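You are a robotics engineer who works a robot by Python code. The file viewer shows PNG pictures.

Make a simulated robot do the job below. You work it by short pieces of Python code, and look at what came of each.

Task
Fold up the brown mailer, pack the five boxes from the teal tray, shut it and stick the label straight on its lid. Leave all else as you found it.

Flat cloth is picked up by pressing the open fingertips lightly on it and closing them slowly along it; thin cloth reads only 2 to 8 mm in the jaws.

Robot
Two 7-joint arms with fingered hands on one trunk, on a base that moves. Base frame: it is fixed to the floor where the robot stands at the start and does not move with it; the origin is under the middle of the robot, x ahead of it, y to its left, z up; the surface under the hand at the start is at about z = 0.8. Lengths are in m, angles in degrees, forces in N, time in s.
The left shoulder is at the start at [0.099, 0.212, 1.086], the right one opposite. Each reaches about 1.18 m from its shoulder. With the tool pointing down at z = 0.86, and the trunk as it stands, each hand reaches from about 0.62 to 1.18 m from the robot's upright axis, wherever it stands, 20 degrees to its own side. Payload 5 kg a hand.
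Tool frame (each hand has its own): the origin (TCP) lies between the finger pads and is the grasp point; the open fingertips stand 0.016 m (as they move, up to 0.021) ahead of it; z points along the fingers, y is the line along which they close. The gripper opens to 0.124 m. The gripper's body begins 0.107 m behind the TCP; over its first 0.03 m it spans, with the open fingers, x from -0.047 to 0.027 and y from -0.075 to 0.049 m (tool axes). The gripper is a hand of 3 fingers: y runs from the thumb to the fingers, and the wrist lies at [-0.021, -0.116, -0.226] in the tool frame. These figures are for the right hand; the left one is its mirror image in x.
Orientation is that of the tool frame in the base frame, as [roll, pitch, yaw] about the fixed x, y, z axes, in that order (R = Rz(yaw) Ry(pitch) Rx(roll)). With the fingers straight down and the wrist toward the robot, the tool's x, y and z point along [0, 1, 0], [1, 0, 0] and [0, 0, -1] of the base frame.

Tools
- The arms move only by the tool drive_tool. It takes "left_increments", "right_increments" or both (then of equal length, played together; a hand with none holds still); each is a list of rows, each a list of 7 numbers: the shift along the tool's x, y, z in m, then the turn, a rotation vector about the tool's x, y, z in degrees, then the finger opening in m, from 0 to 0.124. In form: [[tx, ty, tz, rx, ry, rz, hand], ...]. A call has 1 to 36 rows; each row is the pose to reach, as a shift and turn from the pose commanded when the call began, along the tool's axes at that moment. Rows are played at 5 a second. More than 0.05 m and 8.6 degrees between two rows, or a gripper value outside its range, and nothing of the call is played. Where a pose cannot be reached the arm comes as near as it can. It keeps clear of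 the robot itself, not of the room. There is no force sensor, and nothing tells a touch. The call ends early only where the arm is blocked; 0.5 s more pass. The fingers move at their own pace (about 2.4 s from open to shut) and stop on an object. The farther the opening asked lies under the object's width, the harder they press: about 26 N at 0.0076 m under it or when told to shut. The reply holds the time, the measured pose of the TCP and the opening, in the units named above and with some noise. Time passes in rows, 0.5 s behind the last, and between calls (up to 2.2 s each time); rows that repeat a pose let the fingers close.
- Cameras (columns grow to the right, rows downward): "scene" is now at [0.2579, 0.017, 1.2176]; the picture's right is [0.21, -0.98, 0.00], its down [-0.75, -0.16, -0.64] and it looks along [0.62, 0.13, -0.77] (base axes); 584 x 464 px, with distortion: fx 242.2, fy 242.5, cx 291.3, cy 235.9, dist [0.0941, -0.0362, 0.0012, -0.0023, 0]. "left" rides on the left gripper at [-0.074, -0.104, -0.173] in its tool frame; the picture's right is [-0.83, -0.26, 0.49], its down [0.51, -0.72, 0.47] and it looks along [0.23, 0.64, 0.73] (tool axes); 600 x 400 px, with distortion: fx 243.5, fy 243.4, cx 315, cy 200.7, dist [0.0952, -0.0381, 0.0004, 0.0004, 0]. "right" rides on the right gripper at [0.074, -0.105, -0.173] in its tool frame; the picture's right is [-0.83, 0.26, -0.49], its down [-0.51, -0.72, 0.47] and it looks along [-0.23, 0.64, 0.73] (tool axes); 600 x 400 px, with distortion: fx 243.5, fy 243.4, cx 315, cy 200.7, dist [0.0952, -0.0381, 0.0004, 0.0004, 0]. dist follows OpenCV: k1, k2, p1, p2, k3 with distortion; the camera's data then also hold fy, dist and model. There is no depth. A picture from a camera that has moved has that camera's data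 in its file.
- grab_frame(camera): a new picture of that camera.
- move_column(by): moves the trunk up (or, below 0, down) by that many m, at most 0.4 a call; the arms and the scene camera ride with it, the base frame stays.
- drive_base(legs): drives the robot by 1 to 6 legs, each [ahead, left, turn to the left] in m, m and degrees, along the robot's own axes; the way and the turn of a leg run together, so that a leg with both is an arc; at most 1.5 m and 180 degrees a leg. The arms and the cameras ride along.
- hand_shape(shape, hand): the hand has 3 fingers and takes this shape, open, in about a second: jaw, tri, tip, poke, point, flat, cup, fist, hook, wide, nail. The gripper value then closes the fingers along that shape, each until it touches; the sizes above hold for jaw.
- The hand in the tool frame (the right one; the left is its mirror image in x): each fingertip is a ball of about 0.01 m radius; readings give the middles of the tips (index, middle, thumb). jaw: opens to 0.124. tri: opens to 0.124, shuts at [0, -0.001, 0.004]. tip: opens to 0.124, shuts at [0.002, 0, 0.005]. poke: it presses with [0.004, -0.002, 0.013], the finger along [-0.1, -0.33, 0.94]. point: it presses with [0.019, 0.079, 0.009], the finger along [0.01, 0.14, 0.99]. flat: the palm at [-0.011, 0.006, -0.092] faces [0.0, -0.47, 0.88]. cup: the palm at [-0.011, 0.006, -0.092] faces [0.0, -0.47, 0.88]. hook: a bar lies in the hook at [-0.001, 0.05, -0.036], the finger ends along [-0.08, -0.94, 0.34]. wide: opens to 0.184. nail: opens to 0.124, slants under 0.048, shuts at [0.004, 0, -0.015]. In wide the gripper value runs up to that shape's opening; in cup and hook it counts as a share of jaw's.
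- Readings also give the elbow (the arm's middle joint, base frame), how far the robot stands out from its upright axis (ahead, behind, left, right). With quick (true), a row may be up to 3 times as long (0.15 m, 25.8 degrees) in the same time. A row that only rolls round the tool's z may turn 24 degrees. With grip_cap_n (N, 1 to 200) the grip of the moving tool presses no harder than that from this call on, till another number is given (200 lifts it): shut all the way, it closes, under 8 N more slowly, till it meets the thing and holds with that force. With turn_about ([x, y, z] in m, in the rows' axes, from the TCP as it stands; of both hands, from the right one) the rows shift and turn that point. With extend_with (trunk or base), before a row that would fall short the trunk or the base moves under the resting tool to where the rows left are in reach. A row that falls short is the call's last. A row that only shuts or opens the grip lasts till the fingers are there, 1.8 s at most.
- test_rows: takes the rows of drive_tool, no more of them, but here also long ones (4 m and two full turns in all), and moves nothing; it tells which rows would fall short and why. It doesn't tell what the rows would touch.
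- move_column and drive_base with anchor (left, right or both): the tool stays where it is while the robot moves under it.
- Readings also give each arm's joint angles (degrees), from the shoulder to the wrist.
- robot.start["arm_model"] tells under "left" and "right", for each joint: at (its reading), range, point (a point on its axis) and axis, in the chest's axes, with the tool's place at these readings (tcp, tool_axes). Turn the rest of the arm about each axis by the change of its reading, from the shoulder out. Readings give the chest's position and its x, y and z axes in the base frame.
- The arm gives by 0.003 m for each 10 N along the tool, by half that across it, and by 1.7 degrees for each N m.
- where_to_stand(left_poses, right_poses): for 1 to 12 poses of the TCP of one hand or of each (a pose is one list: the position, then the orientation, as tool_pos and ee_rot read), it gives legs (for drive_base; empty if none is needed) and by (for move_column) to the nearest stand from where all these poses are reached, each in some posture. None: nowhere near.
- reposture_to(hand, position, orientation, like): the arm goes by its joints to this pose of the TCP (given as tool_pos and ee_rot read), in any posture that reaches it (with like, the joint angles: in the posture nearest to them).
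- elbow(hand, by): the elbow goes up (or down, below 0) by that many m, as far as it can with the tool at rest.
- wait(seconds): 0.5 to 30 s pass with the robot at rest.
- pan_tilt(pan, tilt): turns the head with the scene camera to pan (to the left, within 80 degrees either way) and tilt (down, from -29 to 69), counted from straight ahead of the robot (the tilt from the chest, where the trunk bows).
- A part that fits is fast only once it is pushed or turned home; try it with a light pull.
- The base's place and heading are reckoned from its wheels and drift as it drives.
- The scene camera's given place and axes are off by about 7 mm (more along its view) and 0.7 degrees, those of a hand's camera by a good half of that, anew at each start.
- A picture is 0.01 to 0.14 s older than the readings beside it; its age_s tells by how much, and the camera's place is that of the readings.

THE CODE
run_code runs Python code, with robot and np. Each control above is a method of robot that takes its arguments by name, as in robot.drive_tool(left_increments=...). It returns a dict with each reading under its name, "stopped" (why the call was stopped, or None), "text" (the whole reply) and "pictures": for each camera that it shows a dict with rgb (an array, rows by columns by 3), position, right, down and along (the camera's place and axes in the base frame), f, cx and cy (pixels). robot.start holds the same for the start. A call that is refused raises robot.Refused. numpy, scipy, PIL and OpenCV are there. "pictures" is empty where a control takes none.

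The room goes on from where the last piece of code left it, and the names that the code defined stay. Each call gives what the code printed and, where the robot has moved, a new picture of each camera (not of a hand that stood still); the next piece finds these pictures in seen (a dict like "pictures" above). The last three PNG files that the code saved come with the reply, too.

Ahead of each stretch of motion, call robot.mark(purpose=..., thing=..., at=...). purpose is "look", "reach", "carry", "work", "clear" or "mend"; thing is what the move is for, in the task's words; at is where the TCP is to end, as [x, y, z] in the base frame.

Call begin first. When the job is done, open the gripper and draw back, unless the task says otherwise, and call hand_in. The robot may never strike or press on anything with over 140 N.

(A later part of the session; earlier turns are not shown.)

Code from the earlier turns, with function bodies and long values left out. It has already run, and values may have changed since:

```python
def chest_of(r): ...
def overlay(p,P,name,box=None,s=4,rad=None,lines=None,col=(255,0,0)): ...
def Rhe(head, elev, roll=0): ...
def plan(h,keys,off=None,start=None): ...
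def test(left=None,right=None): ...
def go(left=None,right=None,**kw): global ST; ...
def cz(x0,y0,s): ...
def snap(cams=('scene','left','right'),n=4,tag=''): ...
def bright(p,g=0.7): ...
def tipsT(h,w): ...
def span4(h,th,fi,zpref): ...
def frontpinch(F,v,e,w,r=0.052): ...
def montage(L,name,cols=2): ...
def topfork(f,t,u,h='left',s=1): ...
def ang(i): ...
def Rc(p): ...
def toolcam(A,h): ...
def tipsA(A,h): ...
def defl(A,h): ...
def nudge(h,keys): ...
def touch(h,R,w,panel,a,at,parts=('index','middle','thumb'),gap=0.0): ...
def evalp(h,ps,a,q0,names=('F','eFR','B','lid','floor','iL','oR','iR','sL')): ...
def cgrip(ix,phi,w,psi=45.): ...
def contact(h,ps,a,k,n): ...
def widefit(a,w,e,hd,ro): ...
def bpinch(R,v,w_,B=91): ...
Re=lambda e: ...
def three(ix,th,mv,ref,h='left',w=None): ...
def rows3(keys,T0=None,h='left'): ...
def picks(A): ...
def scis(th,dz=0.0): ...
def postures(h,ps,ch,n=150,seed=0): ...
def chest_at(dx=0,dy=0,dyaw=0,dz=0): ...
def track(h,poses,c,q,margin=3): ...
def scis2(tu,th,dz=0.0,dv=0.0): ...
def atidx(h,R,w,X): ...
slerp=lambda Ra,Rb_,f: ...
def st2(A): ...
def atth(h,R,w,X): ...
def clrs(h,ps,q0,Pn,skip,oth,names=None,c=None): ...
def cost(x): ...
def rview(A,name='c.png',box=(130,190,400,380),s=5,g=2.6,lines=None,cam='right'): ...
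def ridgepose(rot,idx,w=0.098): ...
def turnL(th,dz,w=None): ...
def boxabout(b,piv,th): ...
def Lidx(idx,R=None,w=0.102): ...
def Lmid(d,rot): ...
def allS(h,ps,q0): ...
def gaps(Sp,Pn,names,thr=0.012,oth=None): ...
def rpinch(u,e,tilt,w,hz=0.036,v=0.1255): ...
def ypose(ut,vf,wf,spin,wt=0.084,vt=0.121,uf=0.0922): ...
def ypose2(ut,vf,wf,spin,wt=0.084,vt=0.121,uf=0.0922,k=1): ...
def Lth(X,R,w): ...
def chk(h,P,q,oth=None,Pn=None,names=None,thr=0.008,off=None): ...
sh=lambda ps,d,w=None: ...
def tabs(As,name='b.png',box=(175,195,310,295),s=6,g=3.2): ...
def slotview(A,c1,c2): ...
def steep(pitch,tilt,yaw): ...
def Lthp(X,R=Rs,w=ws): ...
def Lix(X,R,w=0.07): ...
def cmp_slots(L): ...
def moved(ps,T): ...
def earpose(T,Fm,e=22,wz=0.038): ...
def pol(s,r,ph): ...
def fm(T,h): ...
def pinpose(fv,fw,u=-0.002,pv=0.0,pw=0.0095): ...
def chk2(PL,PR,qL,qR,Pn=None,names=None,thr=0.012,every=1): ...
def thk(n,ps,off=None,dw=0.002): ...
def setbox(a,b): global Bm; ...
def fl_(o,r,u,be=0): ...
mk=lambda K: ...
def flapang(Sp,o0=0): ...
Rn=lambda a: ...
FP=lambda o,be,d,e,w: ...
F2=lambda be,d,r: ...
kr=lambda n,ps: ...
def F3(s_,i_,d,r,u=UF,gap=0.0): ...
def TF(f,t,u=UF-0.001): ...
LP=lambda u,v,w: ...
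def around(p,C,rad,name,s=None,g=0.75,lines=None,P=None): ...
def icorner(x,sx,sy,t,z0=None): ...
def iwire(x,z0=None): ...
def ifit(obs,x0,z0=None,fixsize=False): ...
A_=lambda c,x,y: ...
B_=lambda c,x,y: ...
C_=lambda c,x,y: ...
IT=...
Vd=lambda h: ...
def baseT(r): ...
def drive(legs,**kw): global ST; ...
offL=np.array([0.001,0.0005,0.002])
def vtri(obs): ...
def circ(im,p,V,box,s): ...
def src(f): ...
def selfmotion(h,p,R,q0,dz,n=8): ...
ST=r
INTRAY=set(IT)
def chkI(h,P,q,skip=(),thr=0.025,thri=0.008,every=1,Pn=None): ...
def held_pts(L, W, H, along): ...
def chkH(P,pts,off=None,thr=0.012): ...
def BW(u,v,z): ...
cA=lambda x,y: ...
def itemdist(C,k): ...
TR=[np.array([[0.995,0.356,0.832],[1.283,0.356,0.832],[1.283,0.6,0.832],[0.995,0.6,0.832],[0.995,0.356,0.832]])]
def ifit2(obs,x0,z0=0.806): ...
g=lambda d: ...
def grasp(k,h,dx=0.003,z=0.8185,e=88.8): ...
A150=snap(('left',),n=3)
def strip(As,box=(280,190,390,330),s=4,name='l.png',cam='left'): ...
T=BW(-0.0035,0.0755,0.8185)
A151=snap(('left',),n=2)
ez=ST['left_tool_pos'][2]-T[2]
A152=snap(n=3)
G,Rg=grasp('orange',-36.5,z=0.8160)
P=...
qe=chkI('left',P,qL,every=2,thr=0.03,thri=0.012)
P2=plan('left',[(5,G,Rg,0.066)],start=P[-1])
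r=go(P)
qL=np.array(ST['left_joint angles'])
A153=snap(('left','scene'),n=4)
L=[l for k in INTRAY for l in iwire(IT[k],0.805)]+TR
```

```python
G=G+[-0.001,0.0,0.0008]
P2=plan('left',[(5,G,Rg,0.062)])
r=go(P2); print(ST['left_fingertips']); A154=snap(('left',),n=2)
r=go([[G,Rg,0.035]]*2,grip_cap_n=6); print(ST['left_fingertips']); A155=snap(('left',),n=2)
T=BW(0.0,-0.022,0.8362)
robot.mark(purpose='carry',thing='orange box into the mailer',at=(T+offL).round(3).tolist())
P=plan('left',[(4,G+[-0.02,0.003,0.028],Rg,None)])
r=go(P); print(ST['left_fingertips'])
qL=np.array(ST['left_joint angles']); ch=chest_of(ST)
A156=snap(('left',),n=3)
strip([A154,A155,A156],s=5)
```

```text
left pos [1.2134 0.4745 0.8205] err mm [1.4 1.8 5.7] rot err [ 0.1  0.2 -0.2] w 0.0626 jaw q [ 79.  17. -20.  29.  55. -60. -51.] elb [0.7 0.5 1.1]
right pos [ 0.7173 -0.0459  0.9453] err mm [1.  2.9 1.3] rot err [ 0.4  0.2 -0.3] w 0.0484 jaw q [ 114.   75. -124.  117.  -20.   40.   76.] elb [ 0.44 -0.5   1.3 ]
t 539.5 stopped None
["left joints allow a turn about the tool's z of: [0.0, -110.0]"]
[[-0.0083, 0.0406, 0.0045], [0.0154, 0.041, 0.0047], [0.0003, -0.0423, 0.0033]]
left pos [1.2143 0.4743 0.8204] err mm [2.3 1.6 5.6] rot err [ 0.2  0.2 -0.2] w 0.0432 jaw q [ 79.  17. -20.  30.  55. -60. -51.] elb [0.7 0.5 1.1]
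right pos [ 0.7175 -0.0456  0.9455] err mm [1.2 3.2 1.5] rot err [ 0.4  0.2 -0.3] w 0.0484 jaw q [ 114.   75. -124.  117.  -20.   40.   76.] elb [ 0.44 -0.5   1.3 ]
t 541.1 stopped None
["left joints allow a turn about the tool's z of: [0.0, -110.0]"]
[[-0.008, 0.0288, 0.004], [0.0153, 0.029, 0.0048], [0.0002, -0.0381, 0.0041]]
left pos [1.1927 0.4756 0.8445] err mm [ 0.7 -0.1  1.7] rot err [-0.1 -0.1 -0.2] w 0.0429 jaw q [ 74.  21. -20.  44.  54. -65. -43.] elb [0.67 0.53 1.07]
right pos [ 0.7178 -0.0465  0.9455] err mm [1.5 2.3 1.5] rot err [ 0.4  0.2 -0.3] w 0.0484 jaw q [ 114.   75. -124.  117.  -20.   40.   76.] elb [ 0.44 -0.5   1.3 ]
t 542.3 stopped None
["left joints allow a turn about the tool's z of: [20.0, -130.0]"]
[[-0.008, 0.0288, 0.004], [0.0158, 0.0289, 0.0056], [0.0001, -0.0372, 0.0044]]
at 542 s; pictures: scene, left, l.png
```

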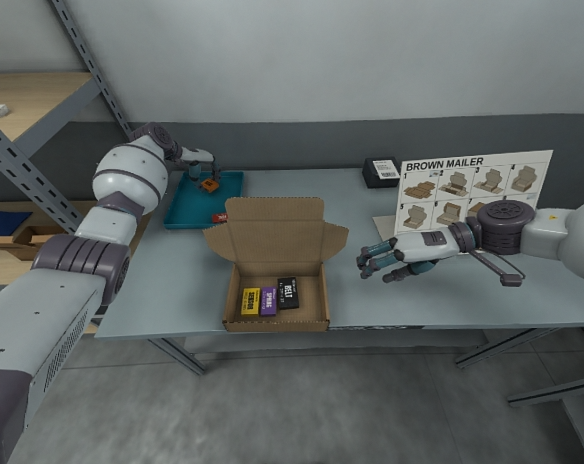

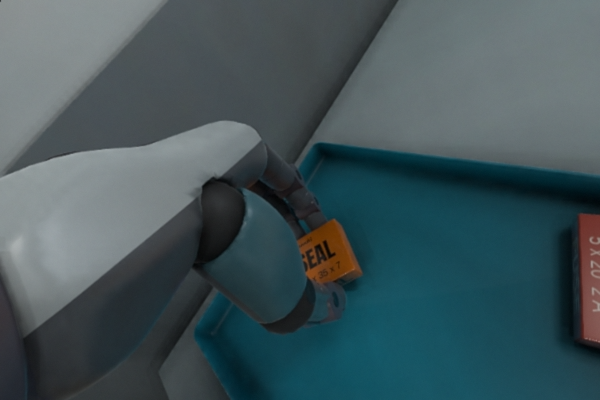

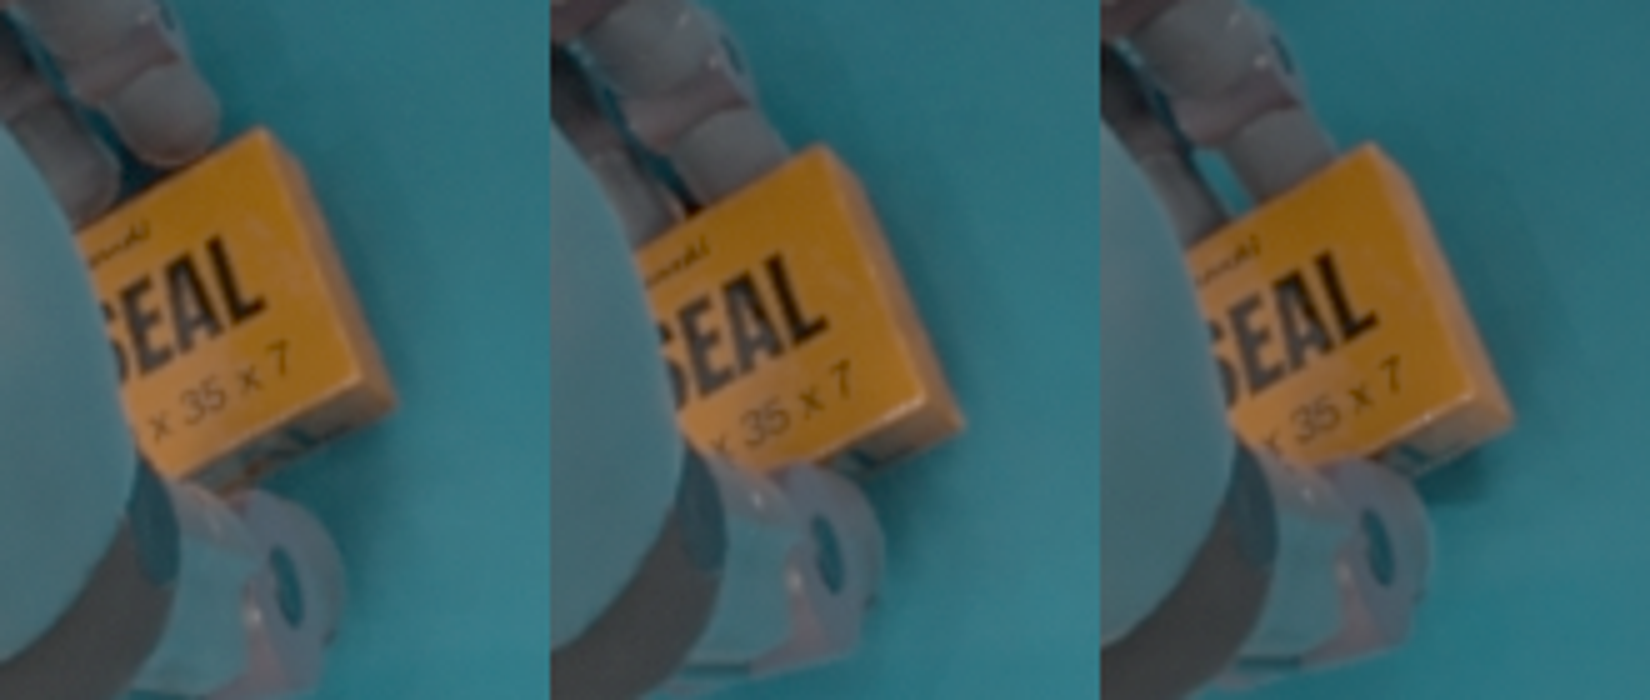

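```python
T=BW(0.007,-0.028,0.8372)
P=plan('left',[(5,[1.02,0.49,0.864],Rhe(-37,89,0),None),(6,[0.765,0.485,0.885],Vd(-39),None),(4,[0.706,0.35,0.906],Rhe(-40,92,0),None),(5,T+[-0.004,0.02,0.062],Rhe(-12,93,0),None),(6,T,Rhe(0,88.8,0),None)])
chkI('left',[[p,R,0.06] for p,R,w in P],qL,skip=['orange'],every=2,thri=0.012); chkH(P,held_pts(.056,.051,.016,False)+[0.003,-0.004,-0.002]); test(P)
```

```text
0 [68, 24, -20, 55, 54, -67, -38] 0.0 [1.162, 0.481, 0.849] el [0.64, 0.56, 1.04] {}
2 [60, 31, -20, 72, 57, -70, -31] 0.0 [1.094, 0.488, 0.858] el [0.57, 0.61, 1.01] {}
4 [51, 37, -18, 86, 58, -72, -25] 0.0 [1.021, 0.49, 0.866] el [0.51, 0.65, 0.99] {}
6 [40, 43, -14, 102, 60, -72, -19] 0.0 [0.931, 0.49, 0.873] el [0.44, 0.69, 0.98] {}
8 [26, 50, -8, 115, 62, -70, -13] 0.0 [0.834, 0.488, 0.879] el [0.35, 0.74, 1.0] {}
10 [15, 53, -1, 124, 62, -69, -11] 0.0 [0.766, 0.486, 0.887] el [0.3, 0.75, 1.02] {}
12 [14, 52, -3, 133, 57, -72, -4] 0.0 [0.726, 0.434, 0.9] el [0.29, 0.75, 1.01] {}
14 [22, 45, -14, 138, 48, -81, 5] 0.0 [0.707, 0.35, 0.908] el [0.33, 0.71, 0.97] {}
16 [28, 34, -24, 139, 32, -91, 16] 0.0 [0.711, 0.271, 0.906] el [0.37, 0.63, 0.91] {}
18 [32, 23, -35, 138, 13, -101, 31] 0.0 [0.717, 0.202, 0.902] el [0.41, 0.54, 0.88] {'mi-lid': 9}
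20 [33, 19, -38, 136, 5, -104, 36] 0.0 [0.72, 0.18, 0.895] el [0.41, 0.51, 0.87] {'mi-lid': 6}
22 [31, 18, -41, 134, -1, -103, 40] 0.0 [0.722, 0.171, 0.877] el [0.4, 0.5, 0.86] {'mi-lid': 4}
24 [29, 18, -42, 133, -7, -100, 43] 0.0 [0.723, 0.166, 0.852] el [0.38, 0.5, 0.85] {'mi-B': 10, 'mi-lid': 3}
25 [27, 19, -43, 132, -9, -97, 45] 0.0 [0.723, 0.166, 0.837] el [0.37, 0.5, 0.85] {'mi-B': 5, 'mi-lid': 3}
left 26 rows, max step [0.05  7.604]
every row is in reach
left fingertips at the last pose, as now bent (base frame): [[0.753, 0.158, 0.832], [0.753, 0.182, 0.831], [0.687, 0.166, 0.831]]
at 542 s; pictures: scene
```

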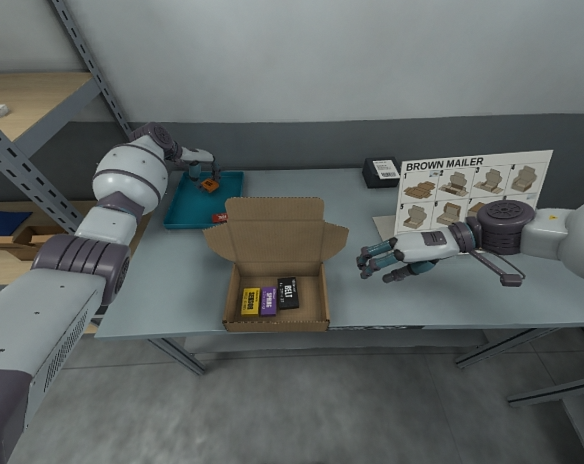

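```python
T=BW(0.003,-0.028,0.8372)
P=plan('left',[(5,[1.03,0.49,0.864],Rhe(-37,89,0),None),(7,[0.765,0.485,0.885],Vd(-39),None),(4,[0.706,0.35,0.906],Rhe(-40,92,0),None),(5,T+[-0.004,0.02,0.062],Rhe(-12,93,0),None),(6,T,Rhe(0,88.8,0),None)])
r=go(P)
A157=snap(('left',),n=2)
ez=ST['left_tool_pos'][2]-T[2]
if not r['stopped'] and ez<0.005 and ST['left_width']>0.040:
    INTRAY.discard('orange')
    robot.mark(purpose='clear',thing='orange box in the mailer',at=(T+offL+[0,0,0.06]).round(3).tolist())
    r=go([[T,Rhe(0,88.8,0),0.062]]*2)
qL=np.array(ST['left_joint angles']); ch=chest_of(ST)
A158=snap(n=3); strip([A156,A157,A158])
```

```text
left pos [0.7191 0.1655 0.838 ] err mm [1.1 0.2 2.8] rot err [ 0.1  0.  -0. ] w 0.0427 jaw q [ 24.  15. -40. 132. -11. -96.  40.] elb [0.34 0.48 0.84]
right pos [ 0.7175 -0.0466  0.9454] err mm [1.2 2.2 1.4] rot err [ 0.4  0.2 -0.3] w 0.0484 jaw q [ 114.   75. -124.  117.  -20.   40.   76.] elb [ 0.44 -0.5   1.3 ]
t 548.2 stopped None
["left joints allow a turn about the tool's z of: [280.0, -80.0]"]
left pos [0.7186 0.1669 0.8354] err mm [0.6 1.6 0.2] rot err [ 0.1  0.  -0. ] w 0.0634 jaw q [ 24.  16. -40. 132. -12. -96.  40.] elb [0.34 0.48 0.84]
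right pos [ 0.7177 -0.0465  0.9453] err mm [1.4 2.3 1.3] rot err [ 0.4  0.3 -0.2] w 0.0484 jaw q [ 114.   75. -124.  117.  -20.   40.   76.] elb [ 0.44 -0.5   1.3 ]
t 550.2 stopped None
["left joints allow a turn about the tool's z of: [280.0, -80.0]"]
at 550 s; pictures: scene, left, l.png
```

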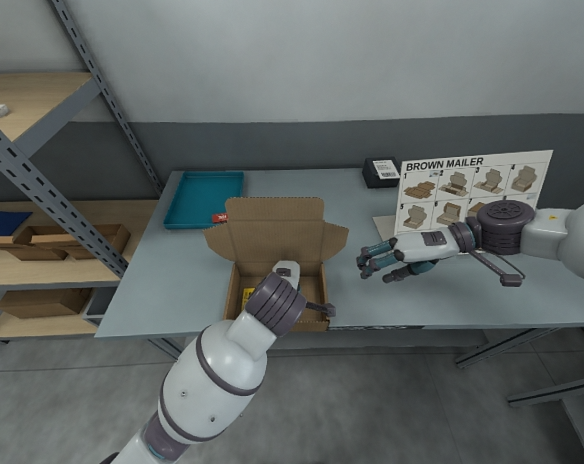

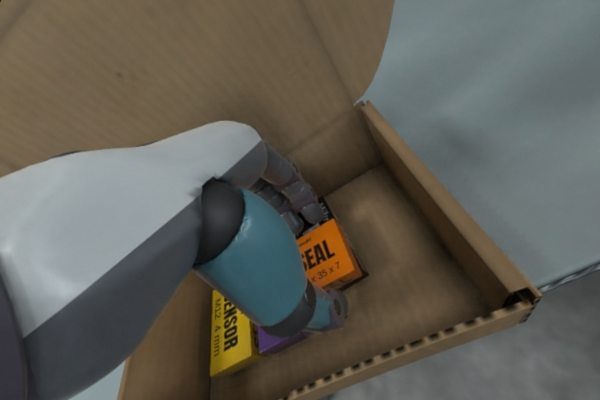

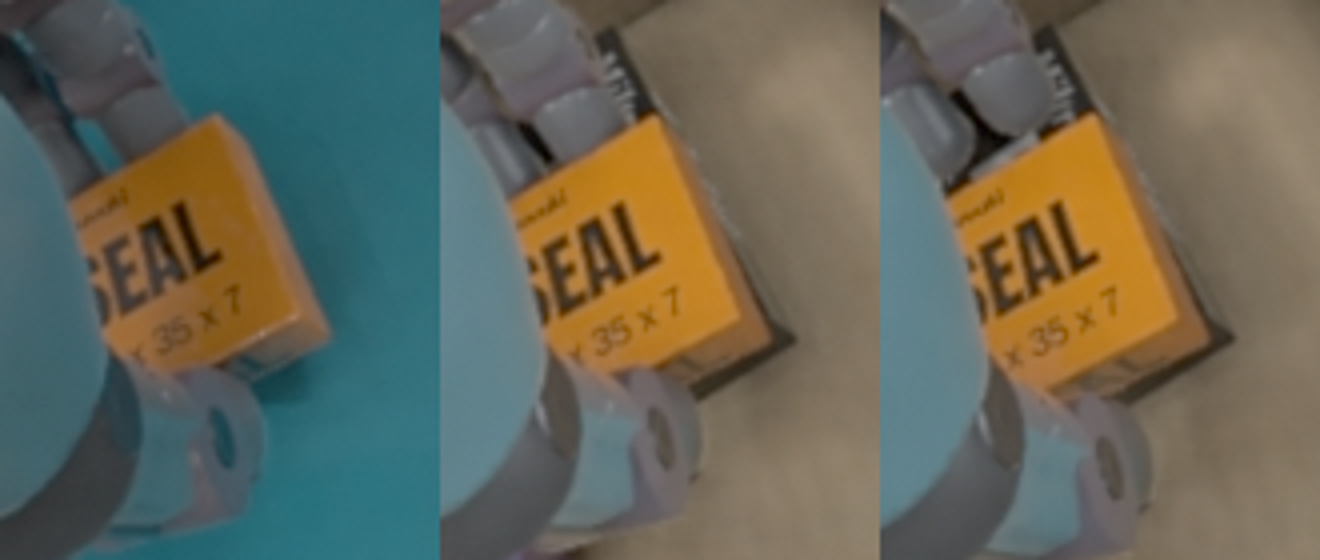

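```python
print(tipsT('left',0.012))
Rs=Rhe(-5,88.8,0)
S0=np.array([1.033,0.4075,0.8345])-0.003*Rs[:,0]-offL
S1=S0+[0.036,0.042,0]
P=plan('left',[(5,T+[-0.004,0.015,0.06],Rhe(-10,93,0),0.06),(5,[0.706,0.35,0.906],Rhe(-40,92,0),0.045),(4,[0.765,0.49,0.905],Vd(-37),0.028),(5,[0.95,0.48,0.895],Vd(-20),0.012),(4,S0+[-0.004,0.008,0.03],Rs,0.012),(4,S0,Rs,0.012)])
qe=chkI('left',P,qL,every=1,thr=0.03,thri=0.012)
P2=plan('left',[(6,S1,Rs,0.012)],start=P[-1]); qe=chkI('left',P2,qe,every=2,thr=0.04,skip=['red']); test(P+P2)
R3=Rhe(13.5,88.8,0); chkI('left',[[S1+[0,0,-0.015],R3,0.055]],qe,thr=0.05,skip=['red'])
```

```text
[[-0.0085  0.016   0.0048]
 [ 0.016   0.016   0.005 ]
 [ 0.     -0.0165  0.004 ]]
0 [25, 15, -39, 133, -9, -99, 38] 0.0 [0.718, 0.166, 0.854] el [0.36, 0.47, 0.84] {'mi-lid': 7}
1 [27, 14, -38, 134, -7, -102, 36] 0.0 [0.718, 0.168, 0.869] el [0.37, 0.47, 0.85] {'mi-lid': 8}
2 [28, 14, -37, 135, -4, -104, 35] 0.0 [0.717, 0.172, 0.882] el [0.38, 0.47, 0.85] {'mi-lid': 9}
3 [29, 15, -36, 136, 0, -105, 33] 0.0 [0.716, 0.176, 0.891] el [0.39, 0.47, 0.85] {'mi-lid': 10}
4 [30, 16, -35, 137, 3, -105, 30] 0.0 [0.715, 0.181, 0.897] el [0.39, 0.48, 0.85] {'mi-lid': 11}
5 [29, 19, -33, 138, 8, -103, 27] 0.0 [0.713, 0.196, 0.901] el [0.39, 0.51, 0.86] {}
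6 [28, 24, -28, 139, 18, -99, 21] 0.0 [0.711, 0.228, 0.904] el [0.38, 0.55, 0.87] {}
7 [26, 30, -22, 140, 29, -94, 13] 0.0 [0.709, 0.269, 0.906] el [0.36, 0.6, 0.89] {}
8 [23, 35, -15, 139, 40, -89, 5] 0.0 [0.708, 0.312, 0.907] el [0.34, 0.64, 0.91] {}
9 [20, 39, -9, 138, 46, -86, 0] 0.0 [0.707, 0.35, 0.908] el [0.32, 0.67, 0.93] {}
10 [17, 41, -3, 136, 51, -83, -4] 0.0 [0.712, 0.392, 0.908] el [0.3, 0.69, 0.95] {}
11 [14, 43, 3, 133, 56, -81, -9] 0.0 [0.726, 0.438, 0.908] el [0.29, 0.7, 0.96] {}
12 [14, 45, 6, 129, 59, -79, -12] 0.0 [0.745, 0.475, 0.907] el [0.28, 0.71, 0.97] {}
13 [16, 45, 6, 126, 59, -79, -13] 0.0 [0.766, 0.49, 0.907] el [0.3, 0.71, 0.97] {}
14 [21, 44, 3, 123, 57, -79, -12] 0.0 [0.794, 0.49, 0.906] el [0.32, 0.7, 0.96] {}
15 [26, 42, -1, 119, 54, -80, -10] 0.0 [0.834, 0.489, 0.905] el [0.36, 0.69, 0.96] {}
16 [32, 39, -4, 114, 50, -80, -7] 0.0 [0.878, 0.487, 0.903] el [0.4, 0.67, 0.95] {}
17 [37, 37, -7, 109, 46, -80, -5] 0.0 [0.919, 0.484, 0.9] el [0.43, 0.66, 0.95] {}
18 [40, 35, -9, 105, 42, -80, -2] 0.0 [0.951, 0.48, 0.897] el [0.45, 0.64, 0.95] {}
19 [43, 32, -10, 102, 37, -80, 1] 0.0 [0.977, 0.468, 0.892] el [0.47, 0.62, 0.94] {}
20 [45, 29, -13, 100, 31, -79, 6] 0.0 [1.002, 0.446, 0.883] el [0.49, 0.59, 0.94] {}
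21 [46, 26, -15, 98, 25, -78, 11] 0.0 [1.02, 0.424, 0.873] el [0.51, 0.57, 0.93] {}
22 [47, 24, -15, 96, 23, -78, 12] 0.0 [1.029, 0.413, 0.864] el [0.51, 0.56, 0.93] {}
23 [47, 24, -16, 96, 22, -77, 13] 0.0 [1.03, 0.409, 0.857] el [0.51, 0.55, 0.93] {}
24 [46, 23, -16, 95, 22, -76, 13] 0.0 [1.032, 0.407, 0.849] el [0.51, 0.55, 0.93] {'th-tray': 12}
25 [46, 23, -16, 94, 22, -75, 12] 0.0 [1.032, 0.405, 0.842] el [0.51, 0.55, 0.92] {'th-tray': 8, 'in-red': 5, 'mi-red': 5, 'th-red': 5}
26 [46, 23, -16, 94, 21, -75, 12] 0.0 [1.033, 0.405, 0.834] el [0.51, 0.55, 0.92] {'fo-dL': 29, 'th-tray': 5, 'in-red': -2, 'mi-red': -2, 'th-red': -2}
0 [46, 23, -16, 93, 22, -74, 12] 0.0 [1.037, 0.41, 0.834] el [0.51, 0.55, 0.92] {'fo-dL': 33, 'th-tray': 8}
2 [48, 23, -16, 90, 23, -73, 10] 0.0 [1.051, 0.426, 0.834] el [0.52, 0.55, 0.93] {}
4 [49, 24, -15, 87, 24, -72, 9] 0.0 [1.064, 0.441, 0.834] el [0.53, 0.56, 0.94] {}
5 [49, 24, -15, 87, 25, -71, 8] 0.0 [1.069, 0.447, 0.834] el [0.53, 0.56, 0.94] {}
left 33 rows, max step [0.048 8.2  ]
every row is in reach
left fingertips at the last pose, as now bent (base frame): [[1.108, 0.434, 0.83], [1.112, 0.459, 0.831], [1.027, 0.45, 0.83]]
0 [48, 19, -14, 87, 8, -75, 26] 0.0 [1.069, 0.447, 0.82] el [0.53, 0.52, 0.92] {'fo-dL': 22, 'in-table': 5, 'mi-table': 5, 'th-table': 4}
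at 550 s; pictures: scene
```

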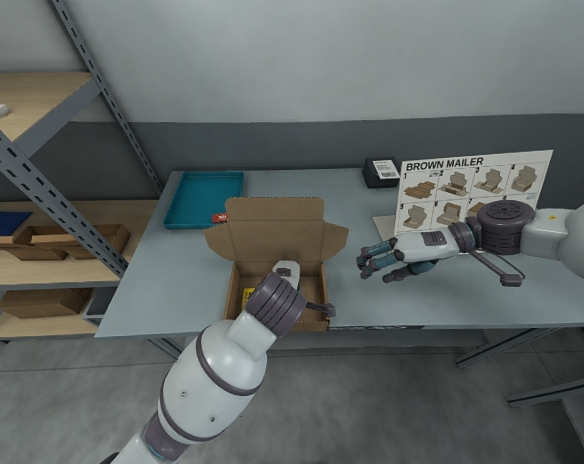

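```python
S1=S0+[0.04,0.048,0]
P=plan('left',[(5,T+[-0.004,0.015,0.06],Rhe(-10,93,0),0.062),(5,[0.706,0.35,0.906],Rhe(-40,92,0),0.045),(4,[0.765,0.49,0.905],Vd(-37),0.025),(5,[0.95,0.48,0.895],Vd(-20),0.004),(4,S0+[-0.002,0.008,0.03],Rs,0.004),(4,S0,Rs,0.004)])
robot.mark(purpose='reach',thing='red box in the teal tray',at=(S0+offL).round(3).tolist())
r=go(P,grip_cap_n=8); print(ST['left_fingertips'])
A159=snap(('left',),n=2)
ez=ST['left_tool_pos'][2]-S0[2]
if not r['stopped'] and 0.0022<ez<0.007:
    robot.mark(purpose='work',thing='red box, slid clear of the tray wall',at=(S1+offL).round(3).tolist())
    r=go(plan('left',[(7,S1,Rhe(-13,88.8,0),0.004)]))
qL=np.array(ST['left_joint angles']); ch=chest_of(ST)
A160=snap(('left','scene'),n=3); strip([A159,A160],box=(250,150,480,380),s=3)
```

```text
left pos [1.0335 0.4059 0.8378] err mm [1.8 1.9 5.3] rot err [-0.2 -0.2 -0.2] w 0.0049 jaw q [ 46.  25. -19.  94.  23. -74.  14.] elb [0.51 0.57 0.93]
right pos [ 0.7156 -0.0474  0.9461] err mm [-0.7  1.4  2.1] rot err [ 0.4  0.2 -0.3] w 0.0484 jaw q [ 114.   75. -124.  117.  -20.   40.   76.] elb [ 0.44 -0.5   1.3 ]
t 556.0 stopped None
["left joints allow a turn about the tool's z of: [190.0, -200.0]"]
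[[-0.0083, 0.0116, 0.0048], [0.015, 0.012, 0.0049], [0.0005, -0.0138, 0.0033]]
left pos [1.0735 0.4512 0.8382] err mm [ 1.8 -0.8  5.7] rot err [-0.3  0.2  0.2] w 0.0058 jaw q [ 52.  28. -18.  84.  34. -69.   1.] elb [0.54 0.58 0.96]
right pos [ 0.716  -0.0477  0.946 ] err mm [-0.3  1.1  2. ] rot err [ 0.4  0.2 -0.3] w 0.0484 jaw q [ 114.   75. -124.  117.  -20.   40.   76.] elb [ 0.44 -0.5   1.3 ]
t 557.9 stopped None
["left joints allow a turn about the tool's z of: [110.0, -170.0]"]
at 558 s; pictures: scene, left, l.png
```

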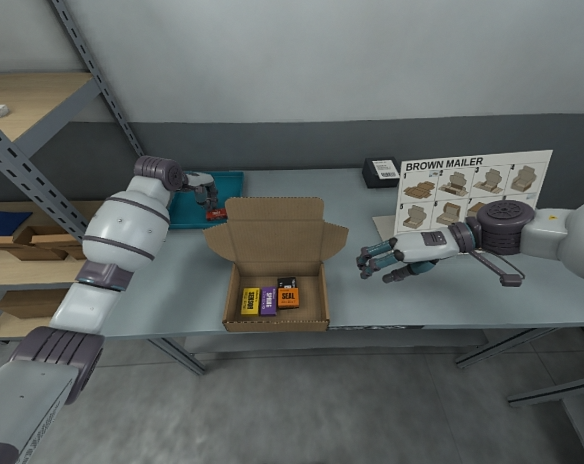

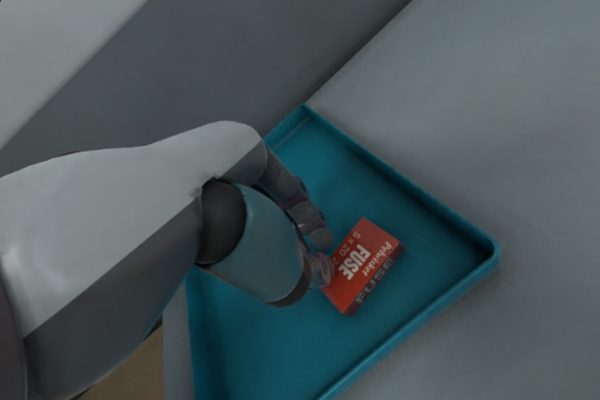

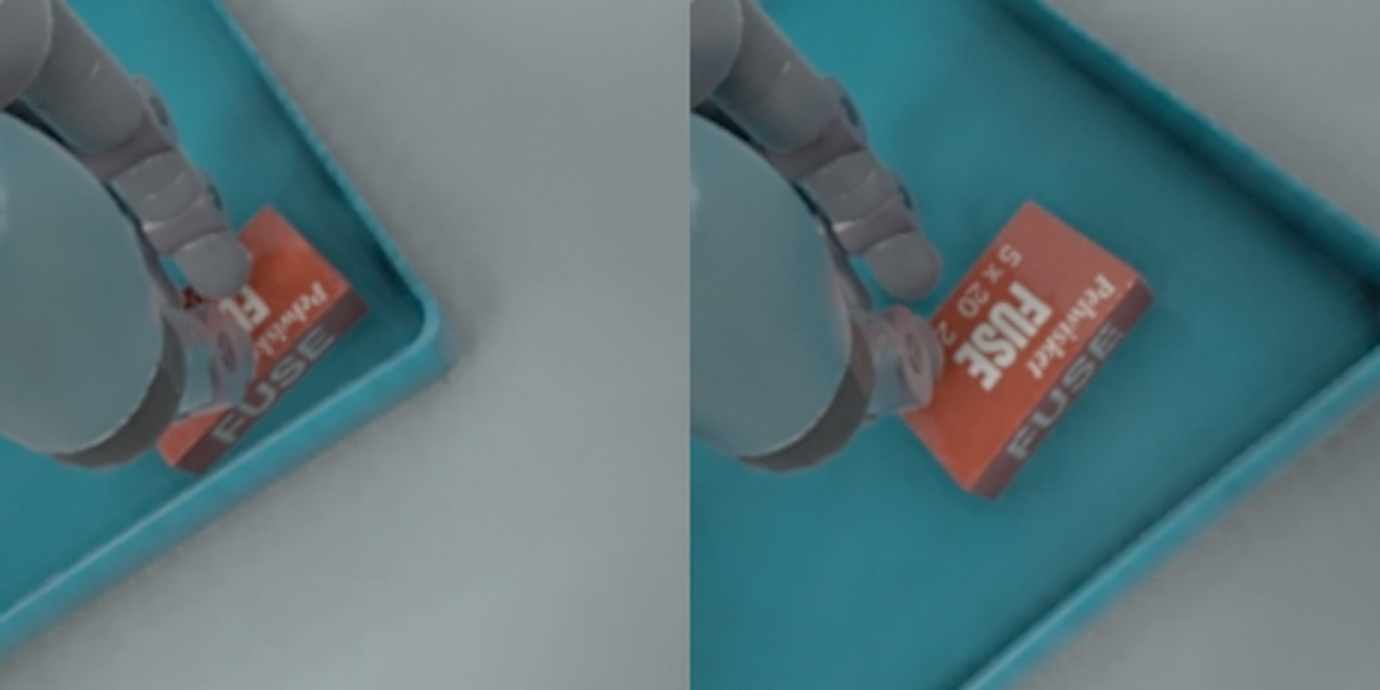

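```python
c10=cz(250,150,3); pl=A160['left']
o=[(pl,(1,1,1),c10(1029-690,200)),(pl,(1,-1,1),c10(1139-690,277)),(pl,(-1,-1,1),c10(968-690,492)),(pl,(-1,-1,0),c10(994-690,499)),(pl,(1,-1,0),c10(1156-690,296))]
xr=ifit(o,np.r_[1.05,0.425,-76,0.0705,0.0397,0.0175],z0=0.805,fixsize=True); IT['red']=xr
overlay(bright(pl,0.7),None,'l.png',(250,130,520,400),4,lines=iwire(xr,0.805)+TR)
h=xr[2]+90
G,Rg=grasp('red',h,z=0.8172); print(G,h)
chkI('left',[[G+[0,0,0.02],Rg,0.052],[G,Rg,0.052]],qL,thr=0.05)
```

```text
[1.0547, 0.4309, -77.5562, 0.0705, 0.0397, 0.0175] res [0.3 1.5 0.6 1.2 0.3]
[1.0544 0.4275 0.8152] 12.44383290190109
0 [49, 23, -20, 91, 12, -77, 31] 0.0 [1.055, 0.428, 0.837] el [0.53, 0.55, 0.94] {'fo-dL': 21}
1 [48, 23, -20, 90, 11, -75, 31] 0.0 [1.055, 0.428, 0.817] el [0.52, 0.55, 0.93] {'fo-dL': 20, 'in-table': 3, 'mi-table': 3, 'th-table': 2, 'th-tray': 1, 'in-red': 6, 'mi-red': 6, 'th-red': 6}
at 558 s; pictures: l.png
```

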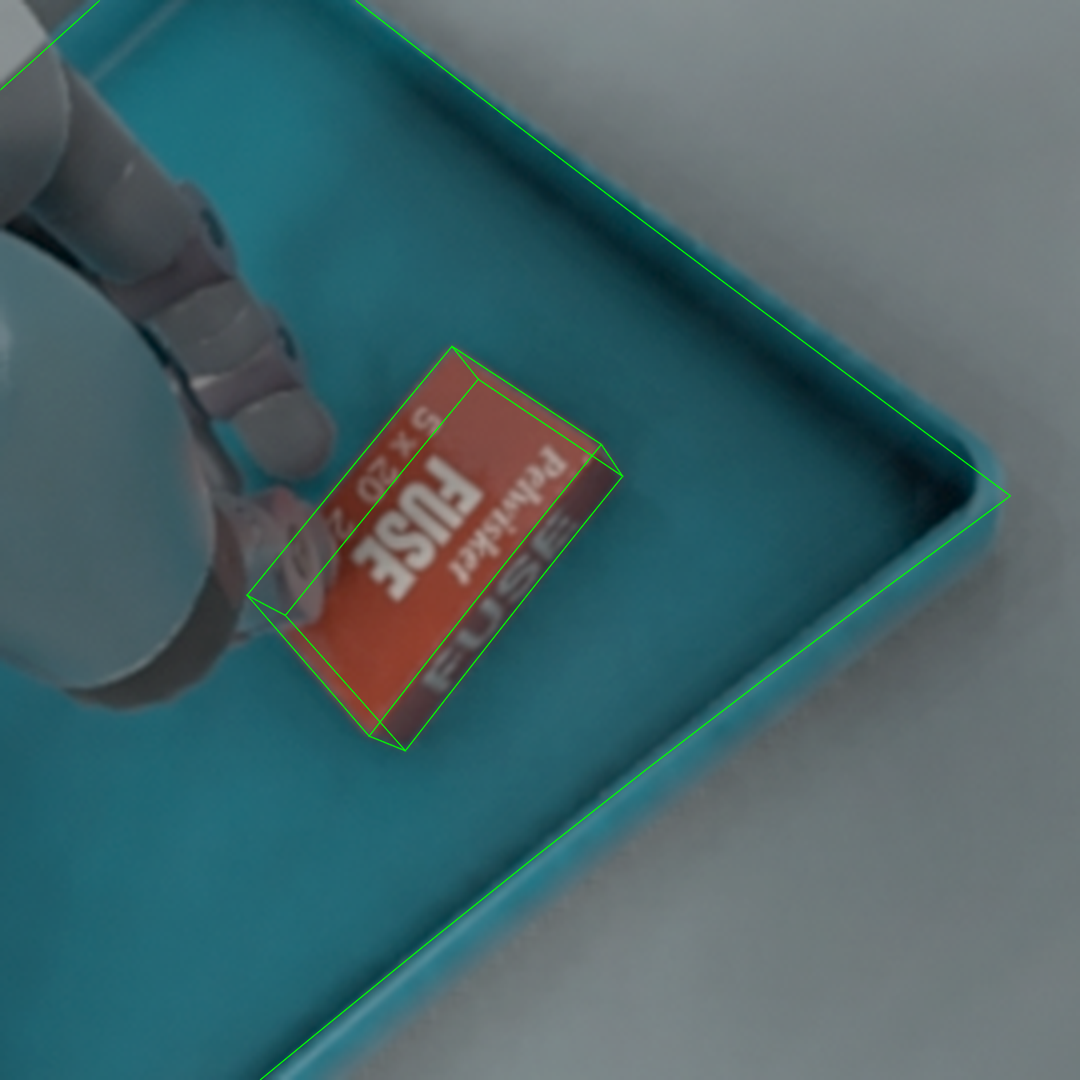

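```python
G=G+0.002*Rg[:,1]*[1,1,0]-[0.0008,0.0005,0]
P=plan('left',[(2,S1+[-0.003,-0.004,0.013],Rhe(-7,88.8,0),0.03),(4,G+[0.002,0,0.029],Rg,0.052),(5,G,Rg,0.052)])
chkI('left',P,qL,thr=0.025)
robot.mark(purpose='reach',thing='red box in the teal tray',at=(G+offL).round(3).tolist())
r=go(P); print(ST['left_fingertips']); A161=snap(('left',),n=2)
ez=ST['left_tool_pos'][2]-G[2]
if not r['stopped'] and ez<0.007:
    r=go([[G,Rg,0.022]]*2,grip_cap_n=6); print(ST['left_fingertips']); A162=snap(('left',),n=2)
    T=BW(0.0,0.05,0.8385)
    robot.mark(purpose='carry',thing='red box into the mailer',at=(T+offL).round(3).tolist())
    r=go(plan('left',[(4,G+[0.002,0.015,0.038],Rhe(6,88.8,0),None)])); print(ST['left_fingertips'])
    A163=snap(('left',),n=3); strip([A161,A162,A163],s=5)
qL=np.array(ST['left_joint angles']); ch=chest_of(ST)
```

```text
0 [51, 27, -18, 85, 31, -70, 4] 0.0 [1.071, 0.451, 0.843] el [0.54, 0.58, 0.96] {'th-red': 6}
1 [51, 27, -18, 87, 28, -71, 8] 0.0 [1.07, 0.449, 0.848] el [0.54, 0.58, 0.95] {}
2 [50, 25, -18, 88, 24, -73, 14] 0.0 [1.067, 0.444, 0.847] el [0.53, 0.57, 0.95] {}
3 [50, 24, -17, 90, 17, -75, 21] 0.0 [1.064, 0.437, 0.847] el [0.53, 0.55, 0.94] {}
4 [49, 22, -17, 91, 12, -78, 26] 0.0 [1.06, 0.431, 0.847] el [0.53, 0.54, 0.93] {'fo-dL': 24}
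5 [49, 21, -17, 91, 10, -79, 29] 0.0 [1.059, 0.428, 0.846] el [0.53, 0.54, 0.93] {'fo-dL': 16}
6 [49, 21, -17, 91, 10, -79, 29] 0.0 [1.058, 0.428, 0.844] el [0.53, 0.54, 0.93] {'fo-dL': 16}
7 [48, 21, -18, 91, 10, -78, 29] 0.0 [1.057, 0.428, 0.84] el [0.53, 0.54, 0.93] {'fo-dL': 16}
8 [48, 21, -18, 90, 10, -77, 29] 0.0 [1.057, 0.428, 0.833] el [0.53, 0.54, 0.93] {'fo-dL': 15, 'th-red': 6}
9 [48, 21, -18, 90, 10, -77, 29] 0.0 [1.057, 0.428, 0.826] el [0.52, 0.54, 0.93] {'fo-dL': 15, 'th-tray': 6, 'in-red': 7, 'mi-red': 7, 'th-red': 5}
10 [47, 21, -18, 89, 10, -76, 29] 0.0 [1.057, 0.428, 0.817] el [0.52, 0.53, 0.92] {'fo-dL': 15, 'in-table': 3, 'mi-table': 3, 'th-table': 2, 'th-tray': 2, 'in-red': 7, 'mi-red': 7, 'th-red': 5}
left pos [1.0572 0.4278 0.82  ] err mm [1.7 0.4 4.8] rot err [-0.4  0.2 -0. ] w 0.0516 jaw q [ 48.  21. -18.  89.  10. -76.  29.] elb [0.52 0.54 0.93]
right pos [ 0.7158 -0.0475  0.9462] err mm [-0.5  1.3  2.2] rot err [ 0.4  0.2 -0.3] w 0.0484 jaw q [ 114.   75. -124.  117.  -20.   40.   76.] elb [ 0.44 -0.5   1.3 ]
t 560.6 stopped None
["left joints allow a turn about the tool's z of: [160.0, -160.0]"]
[[-0.009, 0.0355, 0.0049], [0.0157, 0.0355, 0.0052], [0.0013, -0.0356, 0.0032]]
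left pos [1.0567 0.4275 0.8201] err mm [1.2 0.1 4.9] rot err [-0.4  0.3 -0.2] w 0.0366 jaw q [ 48.  21. -18.  89.  10. -76.  28.] elb [0.52 0.54 0.93]
right pos [ 0.7159 -0.0474  0.946 ] err mm [-0.4  1.4  2. ] rot err [ 0.4  0.2 -0.3] w 0.0484 jaw q [ 114.   75. -124.  117.  -20.   40.   76.] elb [ 0.44 -0.5   1.3 ]
t 561.7 stopped None
["left joints allow a turn about the tool's z of: [160.0, -160.0]"]
[[-0.0089, 0.026, 0.0049], [0.0165, 0.0259, 0.0049], [0.0003, -0.0313, 0.003]]
left pos [1.06   0.4452 0.8542] err mm [2.5 2.8 1. ] rot err [ 0.1 -0.2 -0.2] w 0.0355 jaw q [ 49.  24. -17.  91.  17. -76.  22.] elb [0.53 0.56 0.94]
right pos [ 0.7168 -0.0466  0.9457] err mm [0.5 2.2 1.7] rot err [ 0.4  0.3 -0.2] w 0.0484 jaw q [ 114.   75. -124.  117.  -20.   40.   76.] elb [ 0.44 -0.5   1.3 ]
t 563.1 stopped None
["left joints allow a turn about the tool's z of: [190.0, -180.0]"]
[[-0.0089, 0.026, 0.0049], [0.0165, 0.0259, 0.0049], [-0.0003, -0.0294, 0.0035]]
at 563 s; pictures: scene, left, l.png
```

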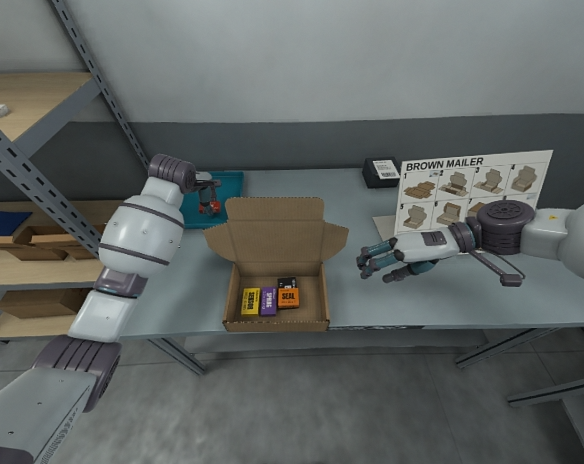

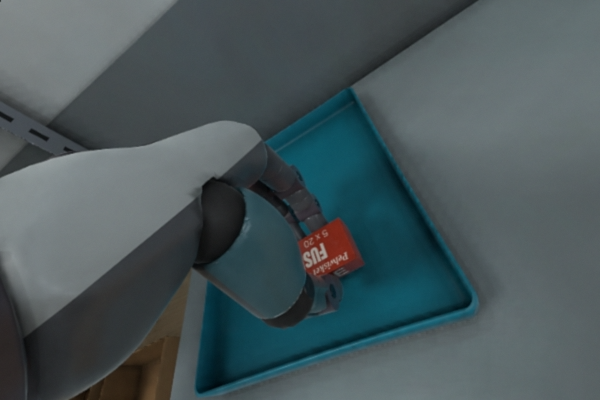

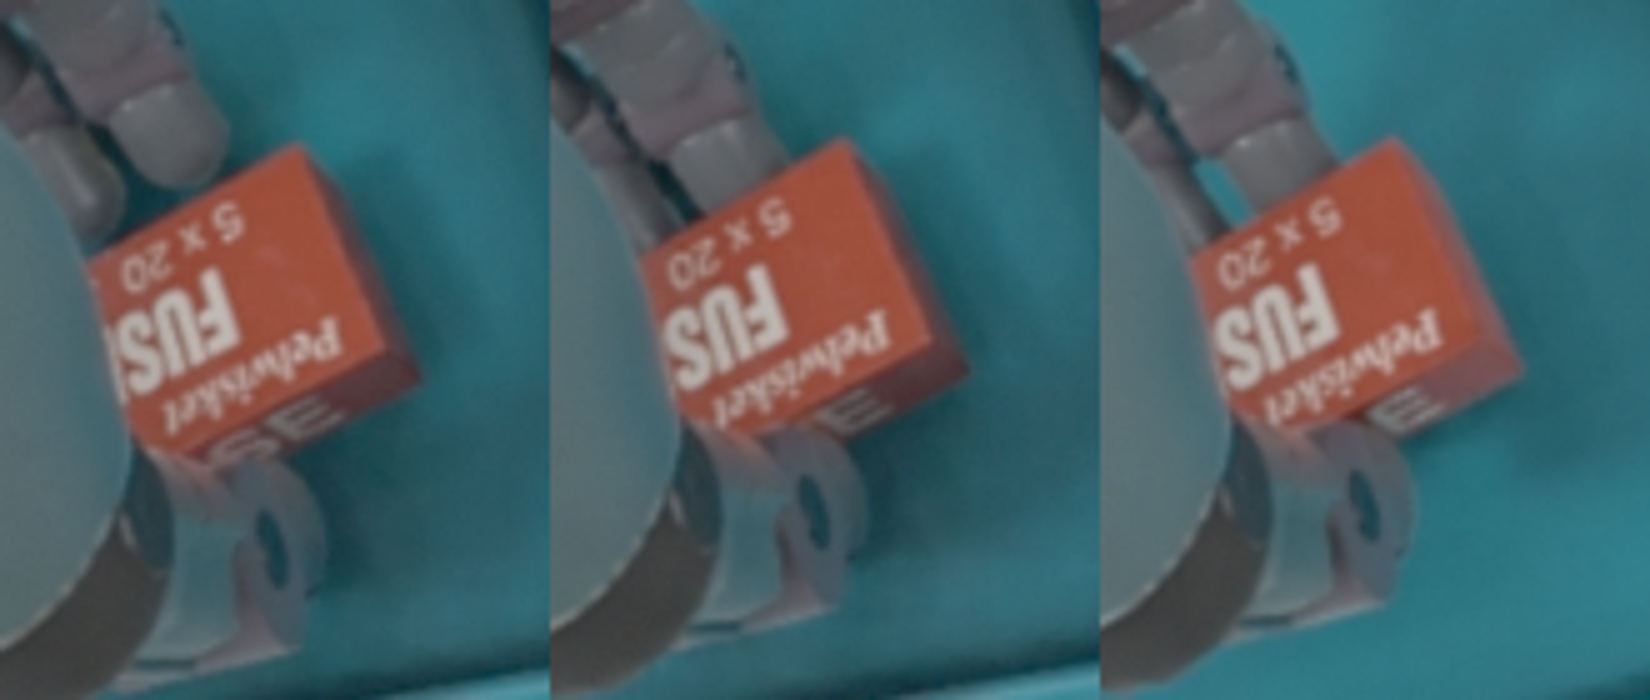

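```python
T=BW(0.001,0.050,0.8388)
P=plan('left',[(3,[0.99,0.49,0.866],Rhe(-10,89,0),None),(6,[0.765,0.485,0.885],Vd(-38),None),(4,[0.706,0.36,0.906],Rhe(-38,92,0),None),(5,T+[-0.004,0.004,0.06],Rhe(-10,95,0),None),(6,T,Rhe(0,88.8,0),None)])
chkI('left',[[p,R,0.05] for p,R,w in P],qL,skip=['red'],every=1,thri=0.012); chkH(P,held_pts(.071,.040,.018,False)+[0.003,-0.002,-0.002]); test(P)
```

```text
0 [47, 27, -15, 94, 23, -76, 16] 0.0 [1.039, 0.465, 0.86] el [0.51, 0.58, 0.94] {}
1 [45, 31, -13, 96, 29, -75, 11] 0.0 [1.017, 0.483, 0.864] el [0.49, 0.61, 0.95] {}
2 [42, 34, -12, 99, 35, -75, 6] 0.0 [0.991, 0.49, 0.868] el [0.47, 0.63, 0.95] {}
3 [39, 36, -11, 104, 40, -75, 2] 0.0 [0.958, 0.49, 0.871] el [0.44, 0.65, 0.95] {}
4 [34, 39, -9, 108, 45, -74, -2] 0.0 [0.917, 0.49, 0.874] el [0.41, 0.67, 0.96] {}
5 [29, 43, -6, 113, 51, -74, -6] 0.0 [0.873, 0.489, 0.877] el [0.38, 0.69, 0.96] {}
6 [24, 45, -3, 118, 56, -73, -10] 0.0 [0.83, 0.488, 0.88] el [0.34, 0.71, 0.97] {}
7 [19, 47, 0, 122, 59, -73, -12] 0.0 [0.793, 0.487, 0.883] el [0.31, 0.72, 0.98] {}
8 [15, 48, 2, 125, 60, -73, -12] 0.0 [0.766, 0.486, 0.887] el [0.29, 0.73, 0.99] {}
9 [13, 48, 3, 128, 59, -74, -10] 0.0 [0.745, 0.47, 0.893] el [0.28, 0.73, 0.99] {}
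10 [13, 47, 0, 133, 55, -76, -5] 0.0 [0.726, 0.435, 0.9] el [0.28, 0.72, 0.98] {}
11 [16, 45, -5, 137, 50, -80, 0] 0.0 [0.712, 0.395, 0.905] el [0.3, 0.71, 0.96] {}
12 [19, 42, -9, 138, 47, -83, 3] 0.0 [0.707, 0.36, 0.908] el [0.32, 0.69, 0.95] {}
13 [22, 39, -14, 139, 41, -87, 7] 0.0 [0.707, 0.332, 0.908] el [0.33, 0.66, 0.93] {}
14 [25, 34, -18, 140, 33, -92, 14] 0.0 [0.709, 0.302, 0.906] el [0.35, 0.63, 0.91] {}
15 [27, 29, -23, 140, 24, -97, 21] 0.0 [0.71, 0.276, 0.904] el [0.37, 0.59, 0.89] {}
16 [28, 26, -27, 140, 17, -102, 27] 0.0 [0.712, 0.256, 0.902] el [0.38, 0.56, 0.88] {}
17 [28, 23, -28, 139, 12, -104, 30] 0.0 [0.713, 0.248, 0.899] el [0.38, 0.55, 0.87] {}
18 [28, 23, -29, 139, 10, -104, 32] 0.0 [0.714, 0.247, 0.894] el [0.38, 0.54, 0.87] {}
19 [27, 22, -30, 139, 7, -103, 34] 0.0 [0.715, 0.246, 0.887] el [0.37, 0.54, 0.87] {'mi-lid': 12}
20 [25, 22, -30, 138, 4, -102, 35] 0.0 [0.715, 0.245, 0.877] el [0.36, 0.54, 0.86] {'mi-lid': 12}
21 [24, 23, -31, 138, 1, -99, 37] 0.0 [0.716, 0.244, 0.866] el [0.35, 0.54, 0.86] {'mi-lid': 12}
22 [22, 23, -32, 137, -1, -96, 38] 0.0 [0.717, 0.244, 0.853] el [0.33, 0.54, 0.86] {'mi-lid': 12}
23 [20, 24, -32, 136, -4, -93, 39] 0.0 [0.717, 0.244, 0.839] el [0.32, 0.55, 0.86] {'mi-lid': 12}
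left 24 rows, max step [0.044 7.728]
every row is in reach
left fingertips at the last pose, as now bent (base frame): [[0.744, 0.235, 0.833], [0.744, 0.26, 0.833], [0.688, 0.244, 0.833]]
at 563 s; pictures: scene
```

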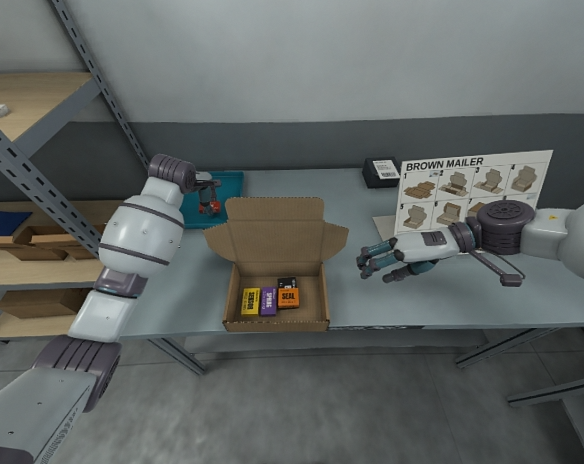

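```python
r=go(P)
A164=snap(('left',),n=2)
ez=ST['left_tool_pos'][2]-T[2]
if not r['stopped'] and ez<0.005 and ST['left_width']>0.030:
    INTRAY.discard('red')
    robot.mark(purpose='clear',thing='red box in the mailer',at=(T+offL+[0,0,0.06]).round(3).tolist())
    r=go([[T,Rhe(0,88.8,0),0.052]]*2,grip_cap_n=26)
qL=np.array(ST['left_joint angles']); ch=chest_of(ST)
A165=snap(n=3); strip([A163,A164,A165])
```

```text
left pos [0.7167 0.2447 0.8394] err mm [0.7 1.4 2.6] rot err [-0.3  0.  -0.3] w 0.0345 jaw q [ 21.  24. -32. 136.  -3. -92.  40.] elb [0.32 0.55 0.86]
right pos [ 0.7164 -0.0466  0.9457] err mm [0.1 2.2 1.7] rot err [ 0.4  0.2 -0.3] w 0.0484 jaw q [ 114.   75. -124.  117.  -20.   40.   76.] elb [ 0.44 -0.5   1.3 ]
t 568.3 stopped None
["left joints allow a turn about the tool's z of: [290.0, -90.0]"]
left pos [0.7171 0.2449 0.8394] err mm [1.1 1.6 2.6] rot err [-0.3  0.  -0.2] w 0.0543 jaw q [ 21.  24. -33. 136.  -3. -92.  40.] elb [0.32 0.55 0.86]
right pos [ 0.7166 -0.0466  0.9457] err mm [0.3 2.2 1.7] rot err [ 0.4  0.2 -0.3] w 0.0484 jaw q [ 114.   75. -124.  117.  -20.   40.   76.] elb [ 0.44 -0.5   1.3 ]
t 570.1 stopped None
["left joints allow a turn about the tool's z of: [290.0, -90.0]"]
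at 570 s; pictures: scene, left, l.png
```

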